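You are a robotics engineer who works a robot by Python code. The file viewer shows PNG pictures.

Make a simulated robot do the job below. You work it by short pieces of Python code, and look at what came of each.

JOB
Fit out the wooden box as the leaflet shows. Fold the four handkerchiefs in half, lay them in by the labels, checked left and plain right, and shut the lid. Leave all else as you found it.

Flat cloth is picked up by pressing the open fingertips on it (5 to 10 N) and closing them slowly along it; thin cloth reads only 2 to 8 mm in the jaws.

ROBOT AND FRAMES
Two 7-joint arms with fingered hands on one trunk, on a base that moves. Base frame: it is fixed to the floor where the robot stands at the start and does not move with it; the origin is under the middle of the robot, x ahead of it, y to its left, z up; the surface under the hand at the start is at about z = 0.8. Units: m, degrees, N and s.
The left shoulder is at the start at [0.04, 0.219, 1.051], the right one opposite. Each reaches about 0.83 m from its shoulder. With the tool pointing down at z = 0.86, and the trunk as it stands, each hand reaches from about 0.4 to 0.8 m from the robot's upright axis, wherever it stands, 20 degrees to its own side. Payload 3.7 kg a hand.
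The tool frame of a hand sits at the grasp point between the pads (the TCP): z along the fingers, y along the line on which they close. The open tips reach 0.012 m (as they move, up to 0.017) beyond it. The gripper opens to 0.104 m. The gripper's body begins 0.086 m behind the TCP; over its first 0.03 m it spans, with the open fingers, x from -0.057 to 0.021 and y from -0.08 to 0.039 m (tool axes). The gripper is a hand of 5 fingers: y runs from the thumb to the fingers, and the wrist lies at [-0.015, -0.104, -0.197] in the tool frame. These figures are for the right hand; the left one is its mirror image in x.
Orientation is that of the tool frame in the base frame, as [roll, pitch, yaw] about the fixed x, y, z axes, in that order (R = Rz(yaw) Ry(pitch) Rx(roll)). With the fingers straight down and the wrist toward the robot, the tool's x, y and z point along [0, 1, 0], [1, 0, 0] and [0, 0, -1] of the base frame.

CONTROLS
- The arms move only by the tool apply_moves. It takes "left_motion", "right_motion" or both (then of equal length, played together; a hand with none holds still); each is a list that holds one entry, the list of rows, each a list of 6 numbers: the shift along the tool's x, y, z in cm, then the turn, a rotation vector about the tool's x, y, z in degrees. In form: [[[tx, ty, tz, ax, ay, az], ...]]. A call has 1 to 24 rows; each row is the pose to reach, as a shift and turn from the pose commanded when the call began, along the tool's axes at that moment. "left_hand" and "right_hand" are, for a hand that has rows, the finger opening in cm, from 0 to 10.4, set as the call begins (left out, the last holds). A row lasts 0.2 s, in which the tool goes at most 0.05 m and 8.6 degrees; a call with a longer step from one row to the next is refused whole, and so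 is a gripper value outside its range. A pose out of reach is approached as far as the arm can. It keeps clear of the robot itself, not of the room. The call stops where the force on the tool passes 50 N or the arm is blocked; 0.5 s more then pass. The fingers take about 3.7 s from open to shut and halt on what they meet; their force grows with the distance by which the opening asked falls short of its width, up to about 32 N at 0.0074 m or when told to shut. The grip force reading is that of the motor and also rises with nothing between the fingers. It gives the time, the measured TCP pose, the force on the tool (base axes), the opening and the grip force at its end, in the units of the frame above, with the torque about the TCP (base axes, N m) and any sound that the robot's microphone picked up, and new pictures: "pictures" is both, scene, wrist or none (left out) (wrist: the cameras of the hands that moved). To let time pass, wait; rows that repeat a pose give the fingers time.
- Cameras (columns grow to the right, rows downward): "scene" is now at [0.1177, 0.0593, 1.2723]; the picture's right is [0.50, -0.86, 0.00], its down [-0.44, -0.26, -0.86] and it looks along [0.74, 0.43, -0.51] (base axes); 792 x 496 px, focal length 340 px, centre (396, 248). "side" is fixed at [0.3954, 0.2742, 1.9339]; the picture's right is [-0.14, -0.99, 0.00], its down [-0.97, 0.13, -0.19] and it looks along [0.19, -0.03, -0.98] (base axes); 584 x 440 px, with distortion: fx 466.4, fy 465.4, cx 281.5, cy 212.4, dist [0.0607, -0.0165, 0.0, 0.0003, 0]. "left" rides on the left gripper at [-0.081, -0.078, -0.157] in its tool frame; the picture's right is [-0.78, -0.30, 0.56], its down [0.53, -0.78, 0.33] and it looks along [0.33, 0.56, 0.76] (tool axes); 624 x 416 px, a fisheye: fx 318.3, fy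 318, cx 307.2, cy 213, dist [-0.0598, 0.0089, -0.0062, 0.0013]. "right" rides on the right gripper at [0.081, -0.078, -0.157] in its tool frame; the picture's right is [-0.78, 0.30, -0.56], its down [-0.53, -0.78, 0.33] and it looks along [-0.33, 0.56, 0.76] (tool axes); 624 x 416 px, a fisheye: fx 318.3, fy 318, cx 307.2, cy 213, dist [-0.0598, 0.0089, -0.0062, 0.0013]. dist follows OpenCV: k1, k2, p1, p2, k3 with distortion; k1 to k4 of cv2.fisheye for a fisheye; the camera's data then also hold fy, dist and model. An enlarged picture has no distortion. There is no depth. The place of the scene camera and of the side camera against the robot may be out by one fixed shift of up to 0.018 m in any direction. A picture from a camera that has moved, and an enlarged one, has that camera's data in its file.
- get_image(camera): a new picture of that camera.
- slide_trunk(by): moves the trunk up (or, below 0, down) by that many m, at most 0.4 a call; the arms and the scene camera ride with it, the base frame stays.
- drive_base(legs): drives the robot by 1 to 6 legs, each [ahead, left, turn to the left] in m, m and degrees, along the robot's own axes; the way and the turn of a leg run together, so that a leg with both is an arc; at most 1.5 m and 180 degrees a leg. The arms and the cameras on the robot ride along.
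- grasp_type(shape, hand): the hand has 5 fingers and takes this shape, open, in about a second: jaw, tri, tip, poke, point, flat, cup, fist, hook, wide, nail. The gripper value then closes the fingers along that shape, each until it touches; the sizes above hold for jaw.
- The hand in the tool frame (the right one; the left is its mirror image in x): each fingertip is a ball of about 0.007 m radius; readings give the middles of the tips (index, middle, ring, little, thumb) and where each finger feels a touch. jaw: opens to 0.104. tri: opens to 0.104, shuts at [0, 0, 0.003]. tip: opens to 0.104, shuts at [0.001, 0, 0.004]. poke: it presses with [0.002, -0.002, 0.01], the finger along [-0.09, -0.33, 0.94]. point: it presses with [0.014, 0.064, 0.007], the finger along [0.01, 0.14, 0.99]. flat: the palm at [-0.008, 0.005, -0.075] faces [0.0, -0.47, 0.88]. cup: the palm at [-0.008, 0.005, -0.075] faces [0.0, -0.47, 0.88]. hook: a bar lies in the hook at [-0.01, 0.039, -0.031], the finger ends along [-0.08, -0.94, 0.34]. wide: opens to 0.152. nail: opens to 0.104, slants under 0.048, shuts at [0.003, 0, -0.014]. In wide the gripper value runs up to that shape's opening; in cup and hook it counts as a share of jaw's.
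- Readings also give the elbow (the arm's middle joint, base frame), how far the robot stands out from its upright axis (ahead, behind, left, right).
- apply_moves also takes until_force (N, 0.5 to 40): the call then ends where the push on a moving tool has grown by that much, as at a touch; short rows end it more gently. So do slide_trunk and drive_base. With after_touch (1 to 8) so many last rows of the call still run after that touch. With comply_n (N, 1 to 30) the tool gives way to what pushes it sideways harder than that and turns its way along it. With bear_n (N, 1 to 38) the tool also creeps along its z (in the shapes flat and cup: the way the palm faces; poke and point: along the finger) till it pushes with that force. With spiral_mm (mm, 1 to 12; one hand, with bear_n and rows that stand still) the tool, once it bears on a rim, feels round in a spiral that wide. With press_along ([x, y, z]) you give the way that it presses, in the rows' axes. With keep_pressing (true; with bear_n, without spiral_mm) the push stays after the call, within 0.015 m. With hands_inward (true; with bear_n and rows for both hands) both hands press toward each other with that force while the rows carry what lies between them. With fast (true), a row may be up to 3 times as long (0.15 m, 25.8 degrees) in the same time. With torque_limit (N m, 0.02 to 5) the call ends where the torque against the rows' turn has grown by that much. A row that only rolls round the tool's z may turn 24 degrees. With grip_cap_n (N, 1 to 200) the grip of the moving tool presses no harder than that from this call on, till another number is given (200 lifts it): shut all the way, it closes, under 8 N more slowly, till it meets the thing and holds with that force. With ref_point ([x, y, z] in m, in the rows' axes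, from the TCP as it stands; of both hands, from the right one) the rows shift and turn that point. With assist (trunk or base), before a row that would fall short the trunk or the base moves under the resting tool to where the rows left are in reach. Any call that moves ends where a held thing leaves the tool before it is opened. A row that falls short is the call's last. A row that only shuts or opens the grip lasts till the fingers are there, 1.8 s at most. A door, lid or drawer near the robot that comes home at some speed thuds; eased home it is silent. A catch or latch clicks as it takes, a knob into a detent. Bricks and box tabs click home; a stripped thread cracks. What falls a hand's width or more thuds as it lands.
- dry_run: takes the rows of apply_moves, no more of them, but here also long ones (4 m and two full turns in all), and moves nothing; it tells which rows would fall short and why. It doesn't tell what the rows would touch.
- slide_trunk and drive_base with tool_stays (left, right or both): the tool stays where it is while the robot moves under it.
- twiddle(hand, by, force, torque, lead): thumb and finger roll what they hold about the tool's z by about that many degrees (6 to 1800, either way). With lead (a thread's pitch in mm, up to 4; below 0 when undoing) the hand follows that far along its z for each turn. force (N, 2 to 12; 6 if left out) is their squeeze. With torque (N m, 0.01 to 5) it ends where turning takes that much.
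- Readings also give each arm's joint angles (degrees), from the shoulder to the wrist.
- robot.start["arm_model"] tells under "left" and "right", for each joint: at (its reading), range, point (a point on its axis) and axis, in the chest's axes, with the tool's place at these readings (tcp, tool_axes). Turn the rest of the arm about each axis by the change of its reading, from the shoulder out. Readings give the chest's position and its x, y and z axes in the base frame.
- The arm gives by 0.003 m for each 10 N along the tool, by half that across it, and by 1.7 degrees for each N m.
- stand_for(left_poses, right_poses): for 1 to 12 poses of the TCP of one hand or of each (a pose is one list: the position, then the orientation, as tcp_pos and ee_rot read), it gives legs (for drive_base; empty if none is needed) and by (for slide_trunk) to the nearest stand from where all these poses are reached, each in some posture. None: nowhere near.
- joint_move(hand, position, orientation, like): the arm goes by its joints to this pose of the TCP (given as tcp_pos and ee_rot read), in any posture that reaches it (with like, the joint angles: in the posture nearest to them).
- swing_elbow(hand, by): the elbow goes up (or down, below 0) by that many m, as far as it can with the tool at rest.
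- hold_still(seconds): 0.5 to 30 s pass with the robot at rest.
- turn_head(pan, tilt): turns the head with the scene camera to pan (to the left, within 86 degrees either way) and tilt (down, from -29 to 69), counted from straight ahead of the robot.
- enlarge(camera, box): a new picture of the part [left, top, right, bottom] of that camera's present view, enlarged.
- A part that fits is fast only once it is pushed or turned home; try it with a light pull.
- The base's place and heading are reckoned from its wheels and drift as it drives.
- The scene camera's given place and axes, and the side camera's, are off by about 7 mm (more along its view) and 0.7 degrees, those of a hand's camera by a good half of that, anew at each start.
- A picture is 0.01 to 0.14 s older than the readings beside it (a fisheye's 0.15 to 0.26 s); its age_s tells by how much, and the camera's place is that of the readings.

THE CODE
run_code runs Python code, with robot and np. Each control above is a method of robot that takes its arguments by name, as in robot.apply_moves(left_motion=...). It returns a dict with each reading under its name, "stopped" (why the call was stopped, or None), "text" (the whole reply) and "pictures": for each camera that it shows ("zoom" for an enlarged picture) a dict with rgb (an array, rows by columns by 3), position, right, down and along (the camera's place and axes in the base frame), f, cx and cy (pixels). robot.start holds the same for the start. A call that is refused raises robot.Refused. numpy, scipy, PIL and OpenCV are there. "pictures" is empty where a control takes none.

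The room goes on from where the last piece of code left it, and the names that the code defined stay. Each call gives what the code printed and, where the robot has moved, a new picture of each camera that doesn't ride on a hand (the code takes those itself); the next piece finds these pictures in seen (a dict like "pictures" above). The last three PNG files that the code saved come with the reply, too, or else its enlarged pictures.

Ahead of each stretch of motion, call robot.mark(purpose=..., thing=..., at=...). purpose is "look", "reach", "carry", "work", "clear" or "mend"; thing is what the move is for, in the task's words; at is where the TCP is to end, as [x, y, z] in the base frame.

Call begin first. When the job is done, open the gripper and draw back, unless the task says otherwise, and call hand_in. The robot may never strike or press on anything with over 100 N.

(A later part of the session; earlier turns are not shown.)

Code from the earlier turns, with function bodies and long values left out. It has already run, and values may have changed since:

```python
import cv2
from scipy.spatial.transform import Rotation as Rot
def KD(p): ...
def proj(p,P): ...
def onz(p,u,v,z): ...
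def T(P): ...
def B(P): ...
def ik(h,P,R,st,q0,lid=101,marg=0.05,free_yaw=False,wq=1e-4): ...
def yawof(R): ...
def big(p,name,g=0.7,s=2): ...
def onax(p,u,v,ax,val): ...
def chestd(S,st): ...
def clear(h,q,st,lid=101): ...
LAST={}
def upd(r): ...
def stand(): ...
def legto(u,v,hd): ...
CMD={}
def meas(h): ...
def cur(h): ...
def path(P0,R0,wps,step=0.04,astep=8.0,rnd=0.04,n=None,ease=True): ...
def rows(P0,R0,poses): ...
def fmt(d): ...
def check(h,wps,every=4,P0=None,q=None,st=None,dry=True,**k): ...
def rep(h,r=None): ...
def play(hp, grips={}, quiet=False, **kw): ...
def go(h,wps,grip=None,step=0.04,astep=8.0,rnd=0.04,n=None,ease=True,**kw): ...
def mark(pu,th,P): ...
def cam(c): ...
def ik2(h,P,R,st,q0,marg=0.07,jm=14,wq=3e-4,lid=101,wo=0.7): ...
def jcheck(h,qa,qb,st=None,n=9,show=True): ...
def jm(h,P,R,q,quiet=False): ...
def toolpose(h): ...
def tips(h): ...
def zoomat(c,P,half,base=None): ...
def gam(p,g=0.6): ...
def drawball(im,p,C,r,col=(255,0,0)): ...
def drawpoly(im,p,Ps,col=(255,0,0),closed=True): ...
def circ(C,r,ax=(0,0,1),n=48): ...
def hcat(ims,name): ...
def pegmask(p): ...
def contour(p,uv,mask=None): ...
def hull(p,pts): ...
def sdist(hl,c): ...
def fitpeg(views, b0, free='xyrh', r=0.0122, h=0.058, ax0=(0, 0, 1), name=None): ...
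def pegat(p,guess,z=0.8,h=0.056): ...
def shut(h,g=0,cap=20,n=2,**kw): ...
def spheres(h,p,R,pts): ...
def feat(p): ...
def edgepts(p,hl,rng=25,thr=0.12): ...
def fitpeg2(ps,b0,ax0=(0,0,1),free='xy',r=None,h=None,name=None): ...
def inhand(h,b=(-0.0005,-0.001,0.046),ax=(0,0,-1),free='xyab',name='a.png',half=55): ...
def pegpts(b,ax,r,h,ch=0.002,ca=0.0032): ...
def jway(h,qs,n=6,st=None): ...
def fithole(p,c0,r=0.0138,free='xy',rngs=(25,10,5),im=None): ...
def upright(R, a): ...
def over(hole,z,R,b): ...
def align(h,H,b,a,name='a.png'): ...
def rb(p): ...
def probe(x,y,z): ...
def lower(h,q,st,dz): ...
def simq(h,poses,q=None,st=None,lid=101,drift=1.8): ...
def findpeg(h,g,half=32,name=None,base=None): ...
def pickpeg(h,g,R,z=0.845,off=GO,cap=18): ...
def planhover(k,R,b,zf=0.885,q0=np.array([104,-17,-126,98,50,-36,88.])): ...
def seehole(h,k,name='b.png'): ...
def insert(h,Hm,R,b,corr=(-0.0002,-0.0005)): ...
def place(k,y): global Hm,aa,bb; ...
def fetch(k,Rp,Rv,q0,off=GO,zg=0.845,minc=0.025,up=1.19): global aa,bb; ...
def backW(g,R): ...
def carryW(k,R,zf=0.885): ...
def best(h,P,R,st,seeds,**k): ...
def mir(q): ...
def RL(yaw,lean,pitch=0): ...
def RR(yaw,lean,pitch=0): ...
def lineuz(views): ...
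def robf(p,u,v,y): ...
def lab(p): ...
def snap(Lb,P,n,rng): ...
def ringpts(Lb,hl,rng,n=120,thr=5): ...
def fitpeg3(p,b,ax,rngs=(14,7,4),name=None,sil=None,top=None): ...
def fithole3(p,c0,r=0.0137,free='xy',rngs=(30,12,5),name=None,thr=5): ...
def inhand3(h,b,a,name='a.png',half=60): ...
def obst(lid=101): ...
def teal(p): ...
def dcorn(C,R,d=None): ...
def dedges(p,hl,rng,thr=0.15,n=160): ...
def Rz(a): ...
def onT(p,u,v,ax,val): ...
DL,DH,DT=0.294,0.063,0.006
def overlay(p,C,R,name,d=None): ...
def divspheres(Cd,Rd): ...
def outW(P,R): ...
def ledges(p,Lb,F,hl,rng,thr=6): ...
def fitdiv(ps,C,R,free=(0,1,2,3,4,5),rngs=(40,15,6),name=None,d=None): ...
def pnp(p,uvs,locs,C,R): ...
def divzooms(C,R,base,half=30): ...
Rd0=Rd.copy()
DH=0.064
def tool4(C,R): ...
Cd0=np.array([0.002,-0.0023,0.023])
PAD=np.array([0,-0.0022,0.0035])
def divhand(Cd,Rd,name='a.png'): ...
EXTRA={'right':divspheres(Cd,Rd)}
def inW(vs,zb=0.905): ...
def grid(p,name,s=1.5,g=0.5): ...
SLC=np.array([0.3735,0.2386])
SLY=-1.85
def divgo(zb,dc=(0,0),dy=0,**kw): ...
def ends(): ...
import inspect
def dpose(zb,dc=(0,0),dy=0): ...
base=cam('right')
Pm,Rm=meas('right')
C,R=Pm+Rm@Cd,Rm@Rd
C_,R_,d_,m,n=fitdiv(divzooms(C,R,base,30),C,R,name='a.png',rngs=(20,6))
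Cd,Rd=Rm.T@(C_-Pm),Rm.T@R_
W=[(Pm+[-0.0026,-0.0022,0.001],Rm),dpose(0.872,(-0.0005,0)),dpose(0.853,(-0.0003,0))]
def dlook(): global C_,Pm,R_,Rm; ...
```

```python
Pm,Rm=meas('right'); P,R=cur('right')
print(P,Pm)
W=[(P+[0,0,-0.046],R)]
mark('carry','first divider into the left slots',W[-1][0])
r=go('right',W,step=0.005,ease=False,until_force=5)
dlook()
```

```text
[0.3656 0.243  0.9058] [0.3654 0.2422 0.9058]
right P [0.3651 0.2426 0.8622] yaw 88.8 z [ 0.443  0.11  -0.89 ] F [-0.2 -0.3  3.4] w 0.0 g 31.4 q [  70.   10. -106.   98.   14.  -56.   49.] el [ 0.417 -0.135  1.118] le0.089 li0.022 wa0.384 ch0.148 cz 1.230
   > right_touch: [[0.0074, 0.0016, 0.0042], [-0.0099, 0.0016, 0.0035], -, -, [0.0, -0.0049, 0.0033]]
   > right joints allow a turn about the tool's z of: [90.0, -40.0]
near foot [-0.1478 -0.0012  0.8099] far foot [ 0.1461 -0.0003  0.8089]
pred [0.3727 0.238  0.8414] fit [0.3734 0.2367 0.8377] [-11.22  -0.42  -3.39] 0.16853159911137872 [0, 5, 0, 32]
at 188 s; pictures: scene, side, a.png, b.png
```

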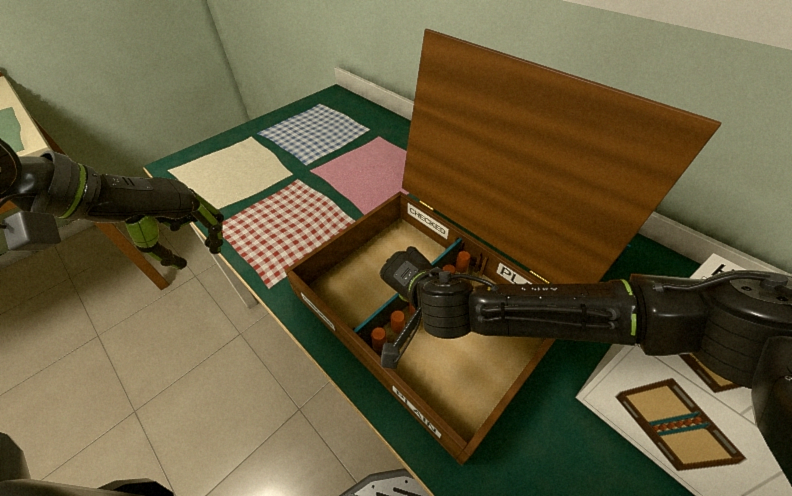

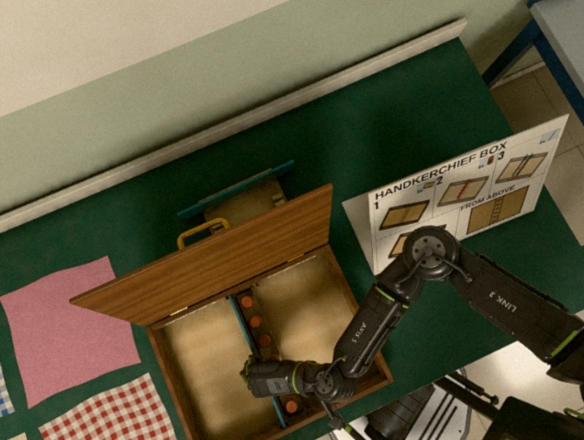

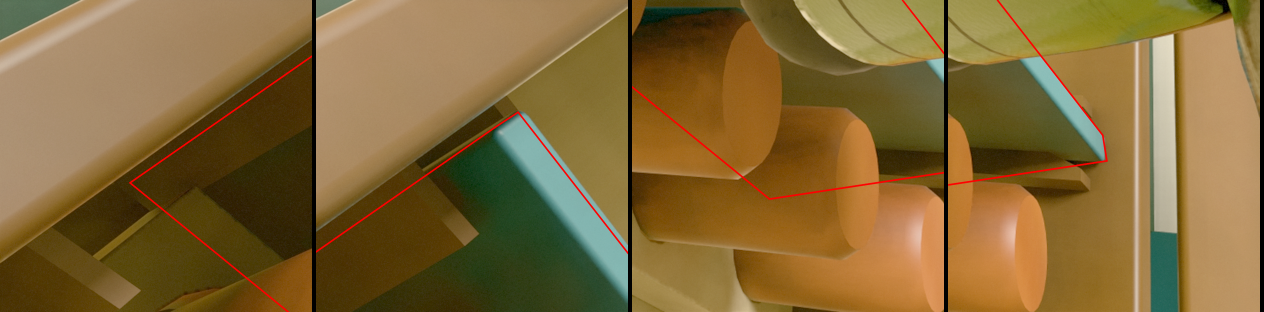

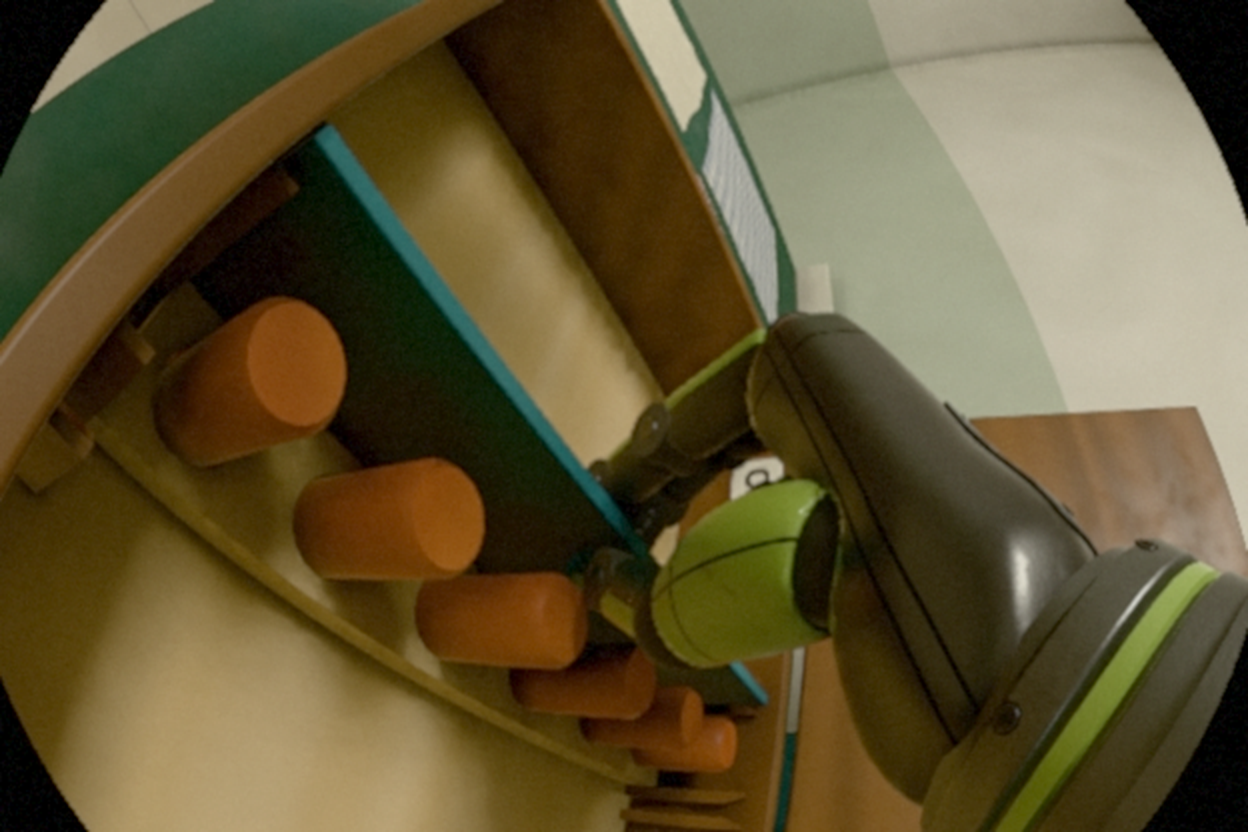

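```python
base=cam('right')
for uv in [(297,360),(447,517),(565,610),(640,682),(688,715),(724,745)]:
    print(T(onz(base,uv[0]/2,uv[1]/2,0.868)).round(4))
print('tips',T(tips('right')) if False else [T(t).round(4) for t in tips('right')])
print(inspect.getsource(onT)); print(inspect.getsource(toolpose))
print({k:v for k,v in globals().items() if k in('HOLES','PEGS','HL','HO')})
z1=zoomat('right',B([0.233,0.184,0.868]),35,base); z2=zoomat('right',B([0.514,0.1755,0.868]),25,base)
ims=[]
for z,c in((z1,[0.2331,0.2431-0.0585,0.870]),(z2,[0.5143,0.2340-0.0585,0.870])):
    im=gam(z,0.5); uv=proj(z,B(c))[0]; cv2.circle(im,(int(uv[0]),int(uv[1])),5,(255,0,0),2); ims.append(im)
hcat(ims,'a.png')
```

```text
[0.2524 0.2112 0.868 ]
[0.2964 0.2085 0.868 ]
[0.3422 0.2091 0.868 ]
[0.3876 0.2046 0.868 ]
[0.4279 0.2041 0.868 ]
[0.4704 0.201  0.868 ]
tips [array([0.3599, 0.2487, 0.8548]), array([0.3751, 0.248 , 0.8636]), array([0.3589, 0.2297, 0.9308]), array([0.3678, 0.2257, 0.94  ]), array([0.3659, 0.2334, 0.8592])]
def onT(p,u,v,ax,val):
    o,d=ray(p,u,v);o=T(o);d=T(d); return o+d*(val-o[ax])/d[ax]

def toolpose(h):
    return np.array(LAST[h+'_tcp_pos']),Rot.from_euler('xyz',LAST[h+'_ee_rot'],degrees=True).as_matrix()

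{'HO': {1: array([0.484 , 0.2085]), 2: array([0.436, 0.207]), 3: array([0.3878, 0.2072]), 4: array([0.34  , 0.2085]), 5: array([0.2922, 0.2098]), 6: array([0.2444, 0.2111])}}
at 188 s; pictures: a.png
```

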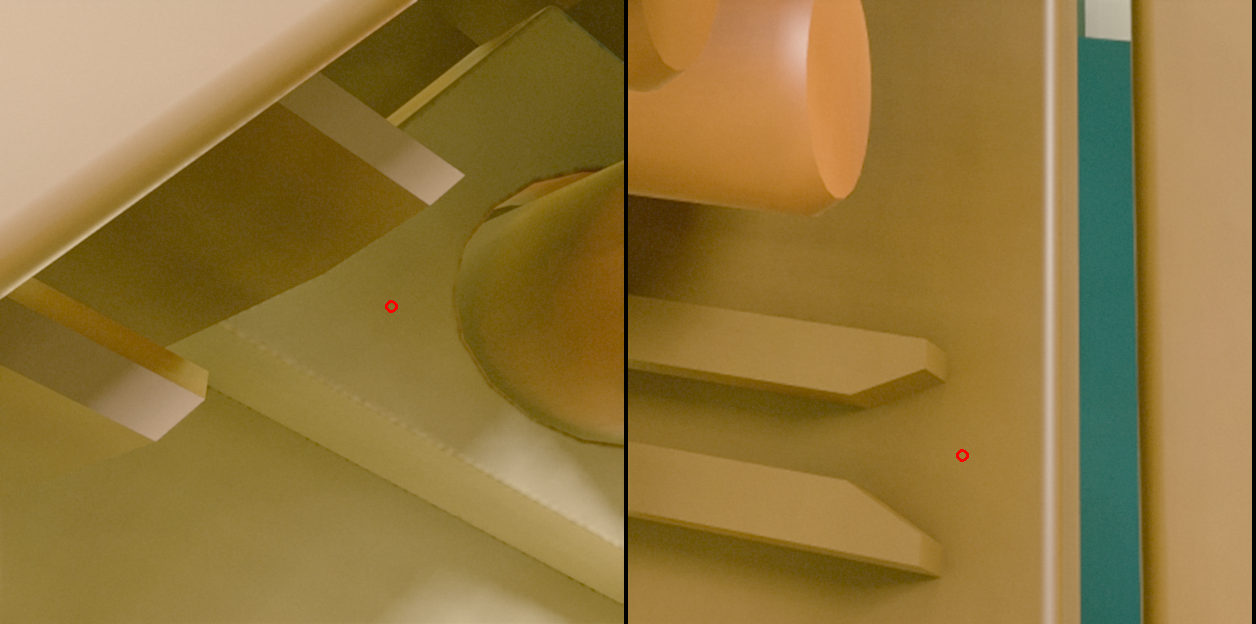

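```python
EXTRA_keep=EXTRA; print(EXTRA.keys() if hasattr(EXTRA,'keys') else EXTRA)
EXTRA={}
P,R=cur('right')
Wout=[(P+[0,0.002,0.05],R),([0.362,0.16,1.0],RR(100,25)),([0.40,-0.04,1.09],RR(118,22)),([0.44,-0.19,1.17],RR(122,22)),([0.515,-0.245,1.19],RR(122,22))]
q=check('right',Wout,every=2)
print(legto(0.145,0.05,28))
```

```text
dict_keys(['right'])
1 [0.365 0.232 0.917] [  75.   14. -102.  105.   22.  -60.   43.] e0.000 le0.091 li0.133 wa0.416 ch0.160 [ 0.43 -0.15  1.15]
3 [0.363 0.183 0.975] [ 83.  22. -98. 117.  37. -61.  32.] e0.000 le0.105 li0.148 wa0.396 ch0.147 [ 0.45 -0.19  1.19]
5 [0.37  0.12  1.018] [ 89.  36. -95. 127.  51. -58.  19.] e0.000 le0.126 li0.165 wa0.391 ch0.130 [ 0.46 -0.26  1.23]
7 [0.383 0.049 1.05 ] [ 94.  53. -93. 134.  69. -52.  -0.] e0.000 le0.149 li0.155 wa0.412 ch0.117 [ 0.44 -0.35  1.24]
9 [ 0.397 -0.021  1.081] [ 97.  69. -88. 135.  93. -52. -28.] e0.000 le0.149 li0.147 wa0.458 ch0.129 [ 0.39 -0.43  1.25]
11 [ 0.413 -0.089  1.116] [ 98.  83. -81. 132. 113. -61. -49.] e0.000 le0.137 li0.154 wa0.445 ch0.171 [ 0.34 -0.49  1.24]
13 [ 0.431 -0.156  1.152] [ 99.  92. -75. 125. 125. -73. -64.] e0.000 le0.137 li0.180 wa0.424 ch0.225 [ 0.3  -0.51  1.24]
15 [ 0.47  -0.212  1.178] [ 98.  93. -70. 112. 130. -84. -75.] e0.000 le0.127 li0.200 wa0.382 ch0.273 [ 0.29 -0.52  1.24]
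17 [ 0.515 -0.245  1.19 ] [ 96.  90. -67.  99. 129. -92. -82.] e0.000 le0.120 li0.212 wa0.338 ch0.275 [ 0.3  -0.51  1.24]
min le0.090 li0.131 wa0.338 ch0.117
every row is in reach
[0.18223986352181473, 0.03218969589525409, 0.0]
at 188 s; pictures: scene, side
```

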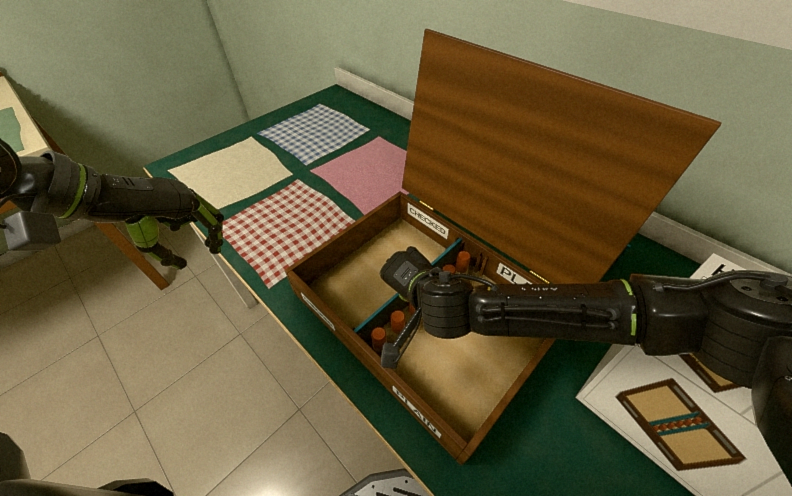

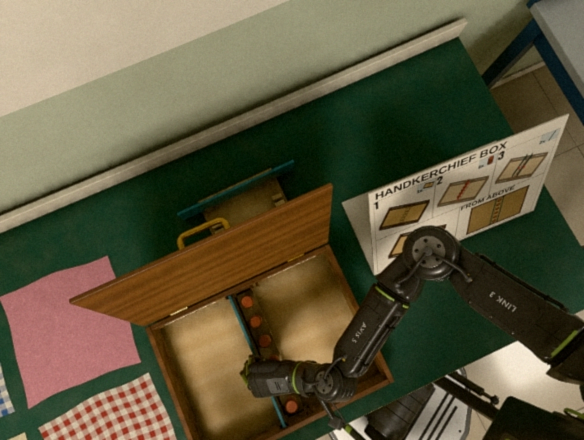

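```python
P,R=cur('right')
mark('work','press the first divider home',P+[0,0,-0.003])
r=go('right',[(P+[0,0,-0.003],R)],step=0.0015,ease=False,until_force=7)
P,R=meas('right'); CMD.clear(); P0_=P.copy()
print('feet'); ends()
mark('clear','first divider',[0.515,-0.245,1.19])
r=play({'right':[(P,R),(P+[0,0.0015,0.001],R)]},{'right':1.7})
P,R=cur('right')
Wout[0]=(P+[0,0.001,0.05],R)
r=go('right',Wout)
z=zoomat('scene',B([0.37,0.22,0.85]),80); big(z,'a.png',s=1)
```

```text
right P [0.3652 0.2432 0.8618] yaw 88.9 z [ 0.446  0.112 -0.888] F [ 0.5 -0.8  8.3] w 0.0 g 32.1 q [  70.   10. -106.   97.   14.  -56.   49.] el [ 0.417 -0.135  1.118] le0.090 li0.132 wa0.430 ch0.148 cz 1.230
   > right_touch: [[0.0083, 0.0014, 0.004], [-0.01, 0.0016, 0.0031], -, -, [0.0008, -0.005, 0.0026]]
   > right joints allow a turn about the tool's z of: [90.0, -40.0]
feet
near foot [-0.1476 -0.0007  0.809 ] far foot [0.1464 0.0005 0.8091]
right P [0.3642 0.2453 0.8638] yaw 89.0 z [ 0.447  0.11  -0.888] F [ 0.9  2.4 10. ] w 0.0196 g 0.1 q [  70.   10. -106.   97.   14.  -56.   48.] el [ 0.416 -0.133  1.118] le0.091 li0.132 wa0.431 ch0.147 cz 1.230
   > right_touch: [-, -, -, -, [0.0031, -0.0308, -0.0106]]
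   > right joints allow a turn about the tool's z of: [90.0, -40.0]
right P [ 0.5156 -0.2466  1.184 ] yaw 121.7 z [ 0.315  0.197 -0.928] F [ 0.1 -0.1 -0.1] w 0.0171 g 0.1 q [114.  90. -87.  99. 129. -91. -82.] el [ 0.303 -0.511  1.239] le0.114 li0.213 wa0.336 ch0.275 cz 1.229
   > right joints allow a turn about the tool's z of: [170.0, -110.0]
at 196 s; pictures: scene, side, a.png
```

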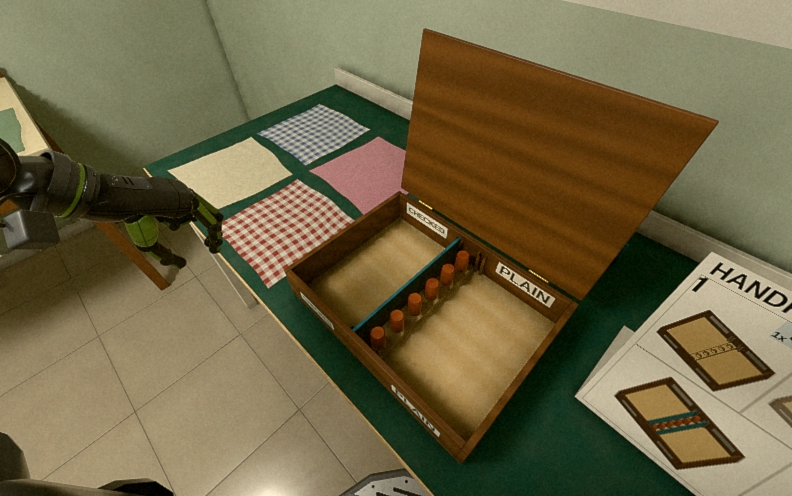

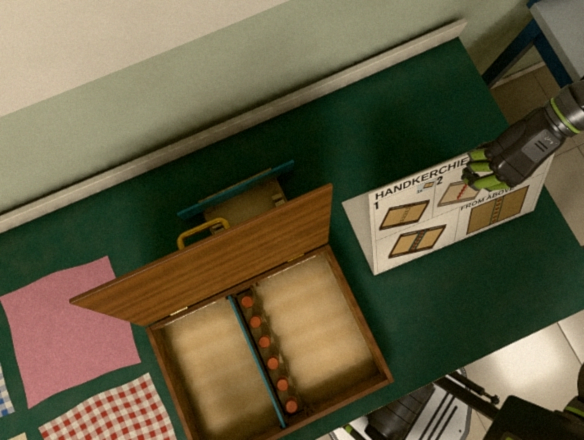

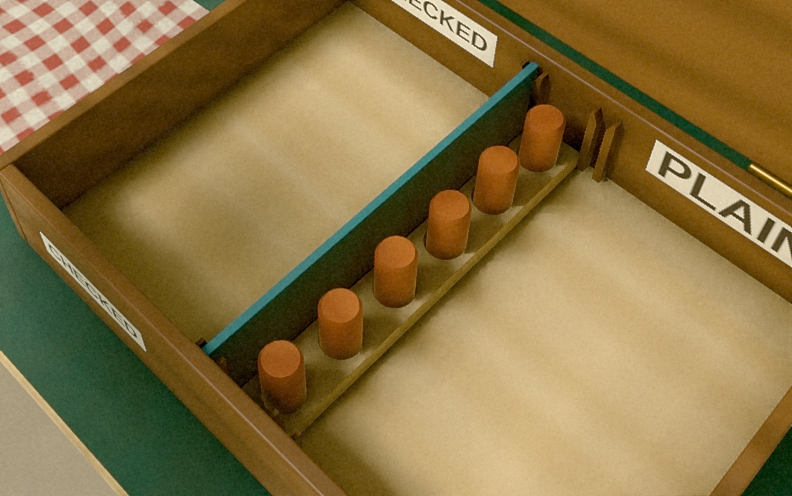

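```python
q=np.array(LAST['right_joint angles']); s0=stand()
for t in np.linspace(0,1,5):
    st=(s0[0]+t*(0.145-s0[0]),s0[1]+t*(0.05-s0[1]),28,s0[3]); print(np.round(st,3),fmt(clear('right',q,st)),fmt(clear('left',np.array(LAST['left_joint angles']),st)))
ok=min(clear('right',q,(0.145,0.05,28,s0[3])).values())>0.04
if ok:
    mark('reach','second divider',[0.66,-0.13,1.184])
    r=upd(robot.drive_base(legs=[legto(0.145,0.05,28)])); CMD.clear(); print(r['stopped'],stand()); rep('right',r)
    big(cam('right'),'a.png')
```

```text
[ 0.001 -0.065 28.     1.229] le0.113 li0.213 wa0.335 ch0.275 le0.613 li0.403 wa0.743 ch0.216
[ 0.037 -0.036 28.     1.229] le0.110 li0.176 wa0.299 ch0.275 le0.596 li0.369 wa0.707 ch0.216
[ 0.073 -0.007 28.     1.229] le0.116 li0.143 wa0.263 ch0.275 le0.582 li0.337 wa0.671 ch0.216
[ 0.109  0.021 28.     1.229] le0.124 li0.116 wa0.227 ch0.275 le0.570 li0.309 wa0.635 ch0.216
[ 0.145  0.05  28.     1.229] le0.136 li0.099 wa0.191 ch0.275 le0.560 li0.285 wa0.599 ch0.216
None (np.float64(0.14725451135348447), np.float64(0.048392859866374024), np.float64(27.82616303866118), np.float64(1.2293))
right P [ 0.6616 -0.1345  1.1842] yaw 121.6 z [ 0.314  0.195 -0.929] F [0.3 0.1 0.1] w 0.0171 g 0.1 q [114.  90. -87.  99. 129. -91. -82.] el [ 0.447 -0.399  1.239] le0.136 li0.103 wa0.190 ch0.275 cz 1.229
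at 198 s; pictures: scene, side, a.png
```

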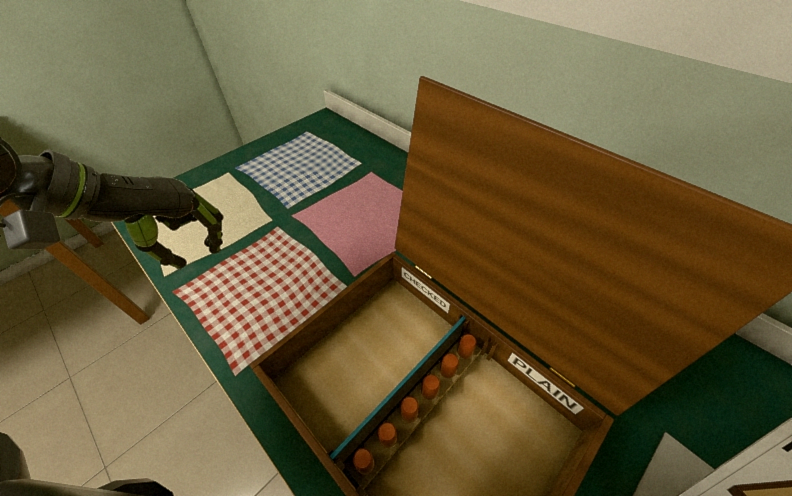

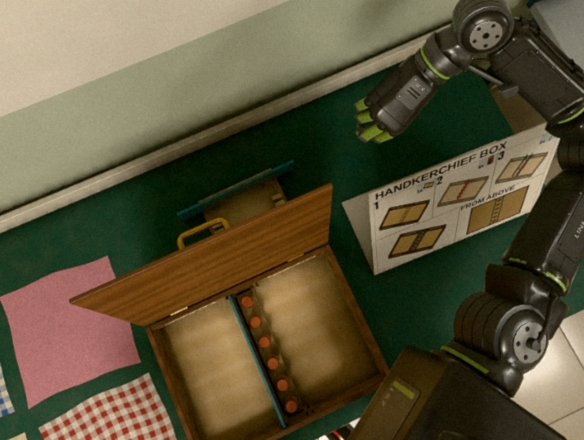

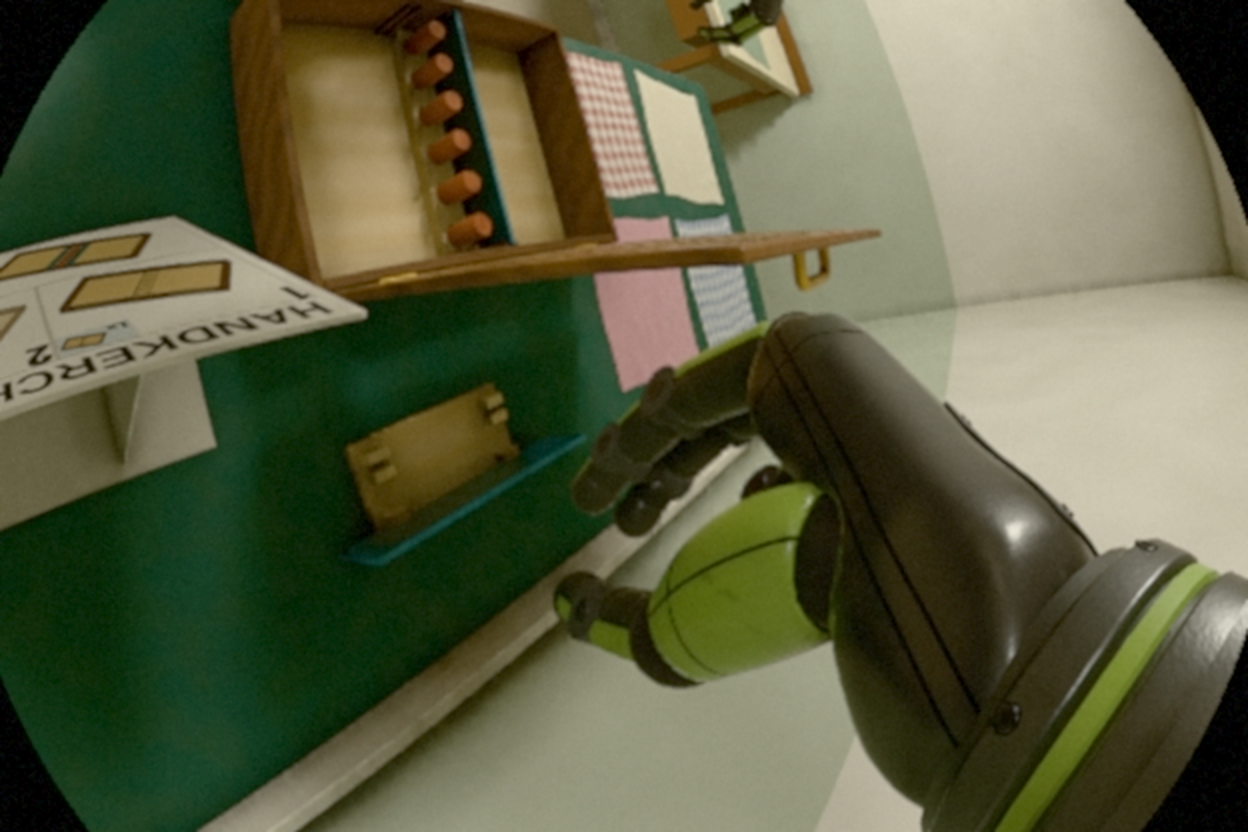

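```python
base=cam('right')
C0=np.array([0.738,0.108,0.867-DH/2]); R0=Rz(88.8)
zs=[zoomat('right',B(C0+R0@(np.array(l)*[DL/2-0.02,0,DH/2-0.01])),35,base) for l in ((-1,0,0),(1,0,1),(0,0,1))]
C2,R2,d_,m,n=fitdiv(zs,C0,R0,free=(0,1,5),name='a.png',rngs=(40,15,6))
print(C2,Rot.from_matrix(R2).as_euler('xyz',degrees=True).round(2),m,n)
G=np.array([0.736,0.10,0.857]); RG=RR(178.8,25,-10)
W1=[([0.675,-0.15,1.11],RR(135,9)),([0.685,-0.06,0.975],RR(172,22)),(G+[0,-0.02,0.05],RG),(G,RG)]
print('rows only'); check('right',W1,every=2)
print('jm');q1=check('right',W1[:1],every=2)
for like in ([105,60,-127,75,144,-86,-151],):
    q2=ik2('right',np.array(W1[1][0]),W1[1][1],stand(),np.array(like,float)); print(q2)
```

```text
[0.7385 0.1088 0.835 ] [ 0.    0.   89.39] 0.3056743120834624 [77, 87, 112]
rows only
1 [ 0.67  -0.144  1.134] [106.  85. -89.  91. 130. -97. -92.] e0.000 le0.107 li0.108 wa0.143 ch0.273 [ 0.47 -0.39  1.24]
3 [ 0.677 -0.128  1.077] [  98.   79.  -91.   86.  131.  -97. -108.] e0.000 le0.081 li0.106 wa0.109 ch0.268 [ 0.5  -0.36  1.24]
5 [ 0.681 -0.093  1.024] [  89.   73.  -91.   83.  131.  -94. -125.] e0.000 le0.077 li0.095 wa0.091 ch0.261 [ 0.52 -0.34  1.23]
7 [ 0.689 -0.051  0.975] [  82.   64.  -90.   78.  128.  -92. -139.] e0.000 le0.079 li0.091 wa0.076 ch0.250 [ 0.55 -0.3   1.21]
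9 [0.711 0.012 0.94 ] [  78.   54.  -88.   71.  123.  -88. -143.] e0.000 le0.061 li0.106 wa0.064 ch0.233 [ 0.58 -0.25  1.19]
11 [0.732 0.073 0.903] [  74.   42.  -86.   60.  118.  -85. -148.] e0.000 le0.041 li0.090 wa0.054 ch0.213 [ 0.59 -0.19  1.16]
13 [0.736 0.1   0.857] [  70.   34.  -84.   50.  115.  -83. -152.] e0.000 le0.015 li0.067 wa0.052 ch0.196 [ 0.59 -0.15  1.14]
min le0.015 li0.067 wa0.052 ch0.196
every row is in reach
jm
1 [ 0.669 -0.143  1.145] [108.  86. -88.  93. 130. -96. -90.] e0.000 le0.113 li0.106 wa0.153 ch0.273 [ 0.47 -0.39  1.24]
3 [ 0.675 -0.15   1.11 ] [ 102.   82.  -89.   87.  129. -100.  -97.] e0.000 le0.096 li0.116 wa0.119 ch0.270 [ 0.49 -0.37  1.24]
min le0.096 li0.103 wa0.119 ch0.270
every row is in reach
(array([ 106.1212,   61.7491, -127.3783,   78.2047,  143.1398,  -85.0079, -149.4112]), np.float64(5.390409945683092e-07), {'leaf': np.float64(0.084), 'lid': np.float64(0.092), 'wall': np.float64(0.077), 'chest': np.float64(0.247)}, array([ 0.5551, -0.294 ,  1.2629]))
at 198 s; pictures: scene, side, a.png
```

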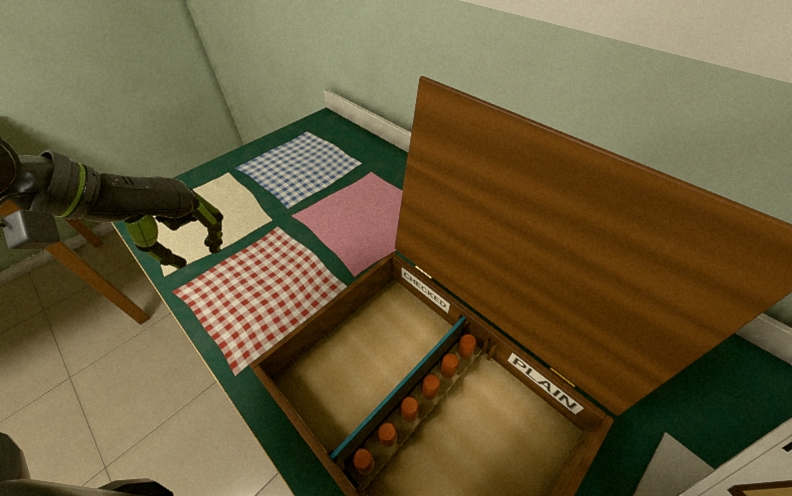

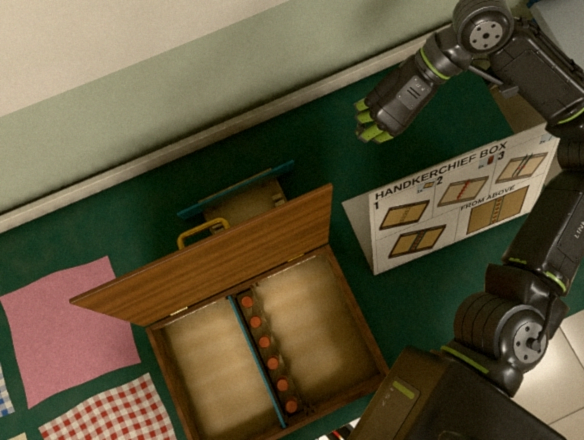

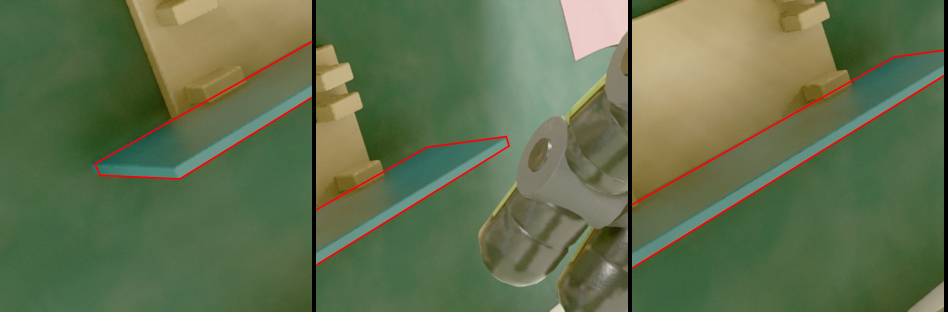

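```python
qa=np.array(LAST['right_joint angles'])
for Pj,Rj in (([0.685,-0.06,0.975],RR(172,22)),([0.71,0.0,0.95],RR(176,24,-5))):
    qb=ik2('right',np.array(Pj),Rj,stand(),np.array([105,60,-127,75,144,-86,-151.]))[0]; print(qb.round(0))
    jcheck('right',qa,qb,n=7)
    check('right',[(G+[0,-0.015,0.05],RG),(G,RG)],every=2,P0=(np.array(Pj),Rj),q=qb)
```

```text
[ 106.   62. -127.   78.  143.  -85. -149.]
   [ 0.663 -0.136  1.184] z [ 0.32  0.2  -0.93] yaw 122 le0.136 li0.103 wa0.190 ch0.275
   [ 0.673 -0.114  1.152] z [ 0.27  0.24 -0.93] yaw 131 le0.119 li0.086 wa0.158 ch0.273
   [ 0.681 -0.095  1.118] z [ 0.23  0.27 -0.93] yaw 140 le0.102 li0.079 wa0.132 ch0.269
   [ 0.685 -0.079  1.082] z [ 0.18  0.3  -0.94] yaw 149 le0.091 li0.079 wa0.111 ch0.264
   [ 0.686 -0.068  1.045] z [ 0.14  0.33 -0.93] yaw 157 le0.090 li0.082 wa0.096 ch0.258
   [ 0.686 -0.062  1.01 ] z [ 0.09  0.35 -0.93] yaw 165 le0.083 li0.086 wa0.085 ch0.253
   [ 0.685 -0.06   0.975] z [ 0.05  0.37 -0.93] yaw 172 le0.084 li0.092 wa0.077 ch0.247
min le0.083 li0.079 wa0.077 ch0.247
1 [ 0.703 -0.01   0.951] [ 100.   54. -123.   74.  143.  -80. -151.] e0.000 le0.122 li0.098 wa0.068 ch0.236 [ 0.58 -0.25  1.25]
3 [0.725 0.053 0.922] [  93.   44. -119.   65.  141.  -76. -154.] e0.000 le0.105 li0.095 wa0.057 ch0.220 [ 0.6  -0.2   1.23]
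5 [0.736 0.095 0.873] [  84.   35. -115.   53.  140.  -74. -158.] e0.000 le0.073 li0.065 wa0.052 ch0.204 [ 0.6  -0.15  1.19]
6 [0.736 0.1   0.857] [  82.   33. -114.   50.  139.  -74. -159.] e0.000 le0.061 li0.060 wa0.052 ch0.200 [ 0.6  -0.14  1.18]
min le0.061 li0.060 wa0.052 ch0.200
[ 100.   52. -125.   72.  144.  -79. -154.]
   [ 0.663 -0.136  1.184] z [ 0.32  0.2  -0.93] yaw 122 le0.136 li0.103 wa0.190 ch0.275
   [ 0.68  -0.105  1.152] z [ 0.28  0.24 -0.93] yaw 132 le0.123 li0.083 wa0.152 ch0.272
   [ 0.693 -0.076  1.116] z [ 0.24  0.29 -0.93] yaw 141 le0.114 li0.076 wa0.121 ch0.265
   [ 0.702 -0.05   1.076] z [ 0.2   0.32 -0.92] yaw 150 le0.115 li0.080 wa0.098 ch0.258
   [ 0.707 -0.029  1.034] z [ 0.17  0.35 -0.92] yaw 159 le0.115 li0.087 wa0.081 ch0.250
   [ 0.709 -0.012  0.992] z [ 0.14  0.38 -0.92] yaw 167 le0.120 li0.096 wa0.070 ch0.241
   [ 0.71 -0.    0.95] z [ 0.11  0.4  -0.91] yaw 176 le0.126 li0.104 wa0.064 ch0.232
min le0.114 li0.076 wa0.064 ch0.232
1 [0.726 0.051 0.924] [  94.   43. -121.   65.  143.  -76. -155.] e0.000 le0.109 li0.095 wa0.057 ch0.220 [ 0.6  -0.2   1.24]
3 [0.736 0.095 0.873] [  85.   34. -117.   53.  142.  -74. -159.] e0.000 le0.076 li0.064 wa0.052 ch0.203 [ 0.6  -0.15  1.2 ]
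4 [0.736 0.1   0.857] [  82.   33. -115.   50.  141.  -74. -160.] e0.000 le0.063 li0.059 wa0.052 ch0.200 [ 0.6  -0.14  1.18]
min le0.063 li0.059 wa0.052 ch0.200
at 198 s; pictures: none, as the robot has not moved
```

```python
mark('reach','second divider',G)
r=jm('right',np.array(Pj),Rj,qb)
base=cam('right'); big(base,'b.png')
zs=[zoomat('right',B(C2+R2@(np.array(l)*[DL/2-0.02,0,DH/2-0.01])),45,base) for l in ((-1,0,-1),(-1,0,1),(1,0,1),(0,0,1))]
C3,R3,d_,m,n=fitdiv(zs,C2,R2,free=(0,1,2,5),name='a.png',rngs=(40,15,6))
print(C3,Rot.from_matrix(R3).as_euler('xyz',degrees=True).round(2),m,n)
```

```text
right P [ 0.7103 -0.0005  0.9504] yaw 176.0 z [ 0.107  0.403 -0.909] F [ 0.2  0.  -0.1] w 0.0171 g 0.1 q [  96.   53. -118.   72.  140.  -82. -152.] el [ 0.577 -0.248  1.243] le0.115 li0.104 wa0.063 ch0.235 cz 1.228
[0.7414 0.1077 0.832 ] [ 0.    0.   89.02] 0.44625250763828944 [88, 91, 68, 87]
at 201 s; pictures: scene, side, b.png, a.png
```

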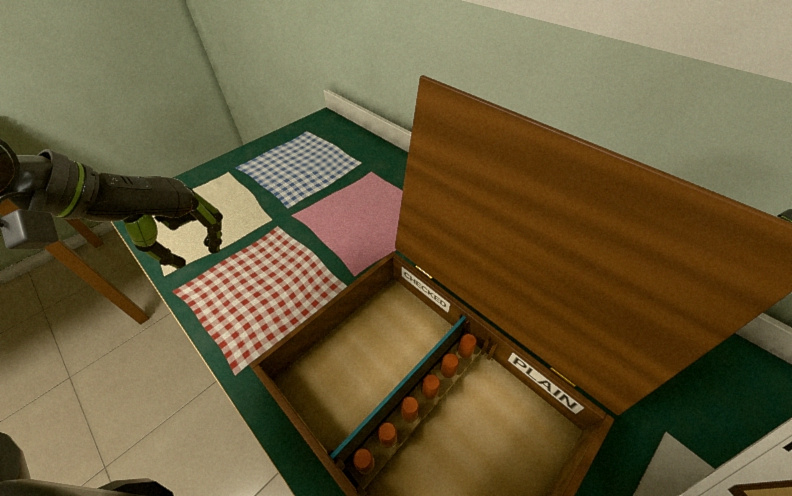

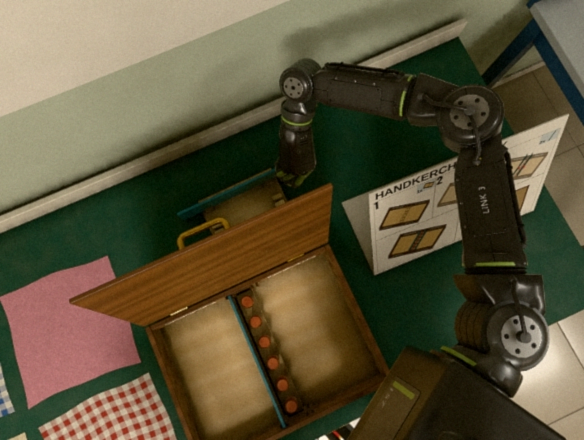

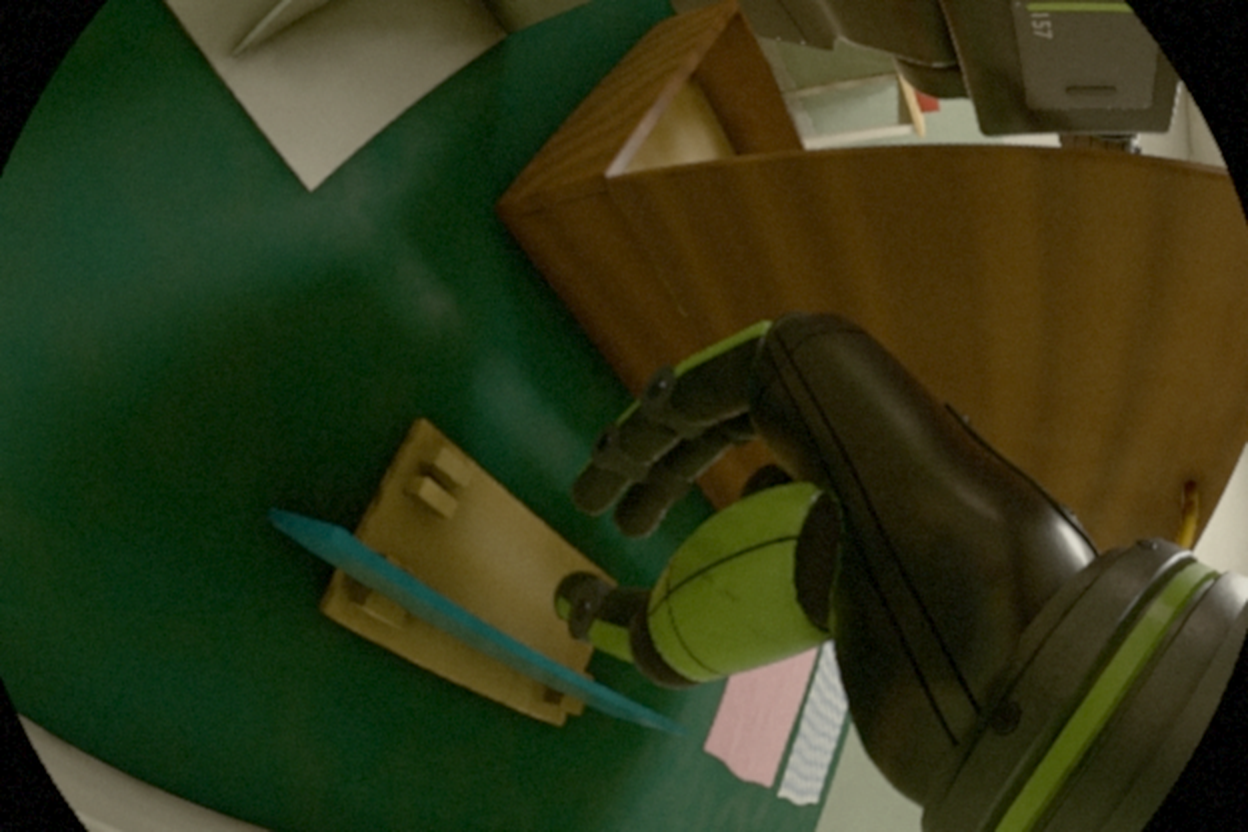

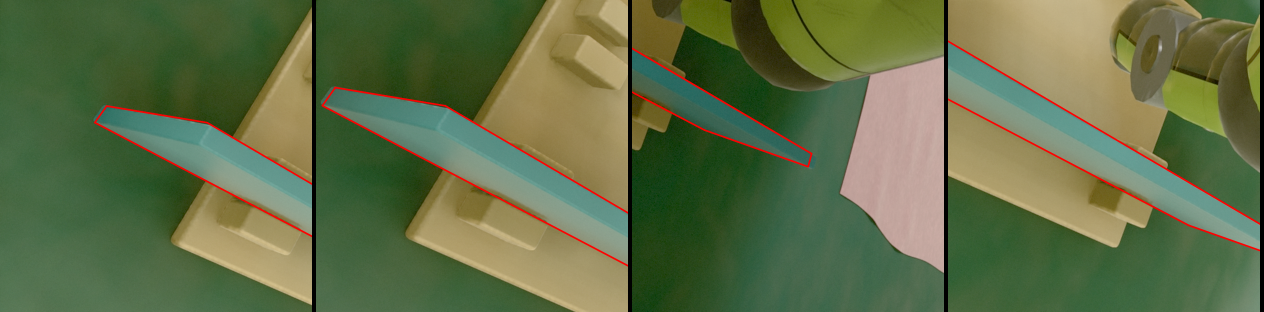

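```python
C4,R4,d_,m,n=fitdiv(zs,C3,R3,free=(0,1,2,3,5),rngs=(15,6))
print(C4,Rot.from_matrix(R4).as_euler('xyz',degrees=True).round(2),m,n)
Cd1=np.array([0.0025,-0.0074,0.0211]); Rd1=Rd0@Rot.from_rotvec([-8.06,3.22,-0.46],degrees=True).as_matrix()
Rt=Rz(89.0)@Rd1.T; Pt=C3-Rt@Cd1
print('pose that repeats the first hold',Pt,yawof(Rt),Rt[:,2])
for p_ in(-12,-8,0,8):
    RG=RR(179,25,p_); print(p_,Rot.from_matrix(RG.T@Rt).as_rotvec(degrees=True).round(1),RG[:,2].round(3),yawof(RG))
print(Cd0,PAD)
```

```text
[0.7419 0.1059 0.8363] [ 0.38 -0.   89.05] 0.10548438459249049 [88, 91, 73, 88]
pose that repeats the first hold [0.7368 0.1    0.8526] 179.64358405207756 [-0.1192  0.4713 -0.8739]
-12 [-18.1  -3.1   8.3] [ 0.196  0.419 -0.887] 179.0
-8 [-14.6  -3.    6.6] [ 0.133  0.42  -0.897] 179.0
0 [-7.4 -3.   3. ] [ 0.007  0.423 -0.906] 179.0
8 [-0.2 -3.  -0.6] [-0.119  0.425 -0.897] 179.0
[ 0.002  -0.0023  0.023 ] [ 0.     -0.0022  0.0035]
at 201 s; pictures: none, as the robot has not moved
```

```python
RG=RR(179.0,25,-4); G=np.array([0.7398,0.1005,0.8545])
W=[(G+[-0.001,-0.018,0.045],RG),(G,RG)]
qg=check('right',W,every=1,rnd=0.02)
c=clear('right',qg,stand())
if min(c.values())>0.03:
    mark('reach','second divider',G)
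    r=go('right',W,grip=3.0,rnd=0.02)
    base=cam('right'); big(base,'b.png')
    print([T(t).round(4) for t in tips('right')])
    zs=[zoomat('right',B(C4+R4@(np.array(l)*[DL/2-0.02,0,DH/2-0.01])),55,base) for l in ((-1,0,-1),(-1,0,1),(1,0,1),(-0.4,0,1))]
    C5,R5,d_,m,n=fitdiv(zs,C4,R4,free=(0,1,2,3,5),name='a.png',rngs=(40,15,6))
    print(C5,Rot.from_matrix(R5).as_euler('xyz',degrees=True).round(2),m,n)
```

```text
0 [0.716 0.018 0.939] [  93.   49. -116.   67.  140.  -81. -153.] e0.000 le0.107 li0.112 wa0.056 ch0.229 [ 0.59 -0.23  1.23]
1 [0.727 0.048 0.92 ] [  89.   43. -114.   59.  141.  -83. -155.] e0.000 le0.093 li0.097 wa0.043 ch0.218 [ 0.6  -0.19  1.22]
2 [0.736 0.077 0.901] [  84.   35. -112.   48.  141.  -85. -158.] e0.000 le0.074 li0.073 wa0.031 ch0.205 [ 0.6  -0.15  1.19]
3 [0.739 0.094 0.87 ] [  80.   29. -110.   39.  141.  -86. -161.] e0.000 le0.049 li0.047 wa0.028 ch0.193 [ 0.6  -0.12  1.17]
4 [0.74  0.1   0.854] [  77.   27. -108.   34.  140.  -87. -163.] e0.000 le0.034 li0.033 wa0.027 ch0.186 [ 0.59 -0.11  1.16]
min le0.034 li0.033 wa0.027 ch0.186
every row is in reach
at 201 s; pictures: scene, side
```

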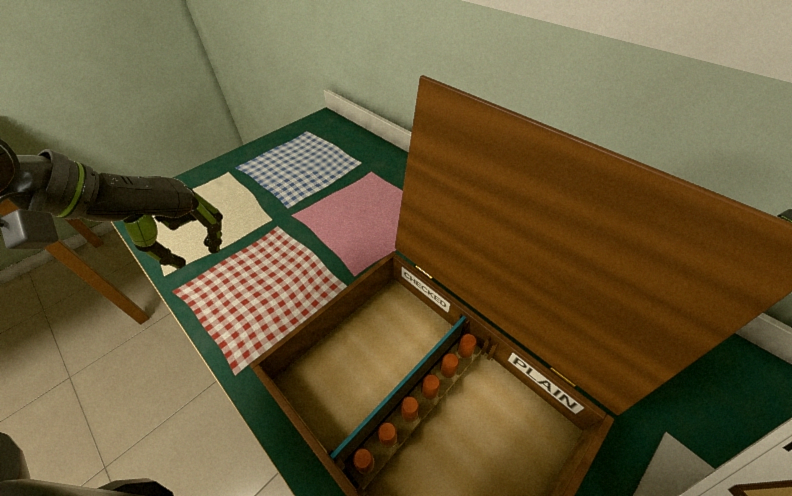

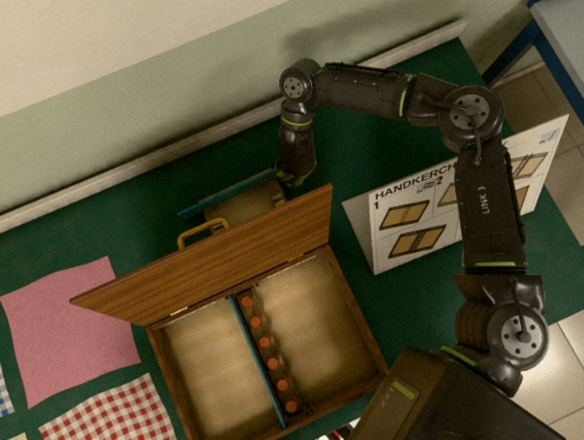

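```python
P0,R0_=cur('right')
for lean,pit,v in ((28,-7,0.096),(28,-8,0.096),(30,-7,0.096),(28,-6,0.092),(28,-10,0.098)):
    RG=RR(179.0,lean,pit); G=np.array([0.7398,v,0.8545]); W=[(G+[-0.001,-0.018,0.045],RG),(G,RG)]
    o=simq('right',path(P0,R0_,W,rnd=0.02)); print(lean,pit,v,o[-1][0].round(0),fmt(o[-1][2]))
```

```text
28 -7 0.096 [  78.   32. -108.   43.  139.  -80. -164.] le0.042 li0.061 wa0.037 ch0.196
28 -8 0.096 [  78.   33. -108.   45.  139.  -79. -163.] le0.044 li0.064 wa0.040 ch0.198
30 -7 0.096 [  77.   33. -107.   43.  140.  -80. -165.] le0.040 li0.065 wa0.037 ch0.197
28 -6 0.092 [  77.   32. -107.   41.  140.  -82. -164.] le0.040 li0.060 wa0.034 ch0.195
28 -10 0.098 [  79.   34. -108.   49.  137.  -76. -162.] le0.048 li0.067 wa0.047 ch0.201
at 201 s; pictures: none, as the robot has not moved
```

```python
RG=RR(179.0,28,-7); G=np.array([0.7398,0.096,0.8545]); W=[(G+[-0.001,-0.018,0.045],RG),(G,RG)]
mark('reach','second divider',G)
r=go('right',W,grip=3.0,rnd=0.02)
base=cam('right'); big(base,'b.png')
print([T(t).round(4) for t in tips('right')])
zs=[zoomat('right',B(C4+R4@(np.array(l)*[DL/2-0.02,0,DH/2-0.01])),55,base) for l in ((-1,0,-1),(-1,0,1),(1,0,1),(-0.4,0,1))]
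C5,R5,d_,m,n=fitdiv(zs,C4,R4,free=(0,1,2,3,5),name='a.png',rngs=(40,15,6))
print(C5,Rot.from_matrix(R5).as_euler('xyz',degrees=True).round(2),m,n)
```

```text
right P [0.7393 0.096  0.8547] yaw 179.0 z [ 0.113  0.465 -0.878] F [0.3 0.  0. ] w 0.0287 g 0.1 q [  76.   32. -102.   42.  135.  -82. -163.] el [ 0.592 -0.137  1.158] le0.036 li0.063 wa0.036 ch0.196 cz 1.230
   > right joints allow a turn about the tool's z of: [150.0, -20.0]
[array([0.7186, 0.0899, 0.8436]), array([0.7176, 0.1061, 0.8524]), array([0.7387, 0.0921, 0.915 ]), array([0.738 , 0.0992, 0.927 ]), array([0.7628, 0.0968, 0.8542])]
[0.7423 0.1083 0.8352] [-0.91 -0.   88.7 ] 0.47869782395115523 [87, 108, 15, 80]
at 202 s; pictures: scene, side, b.png, a.png
```

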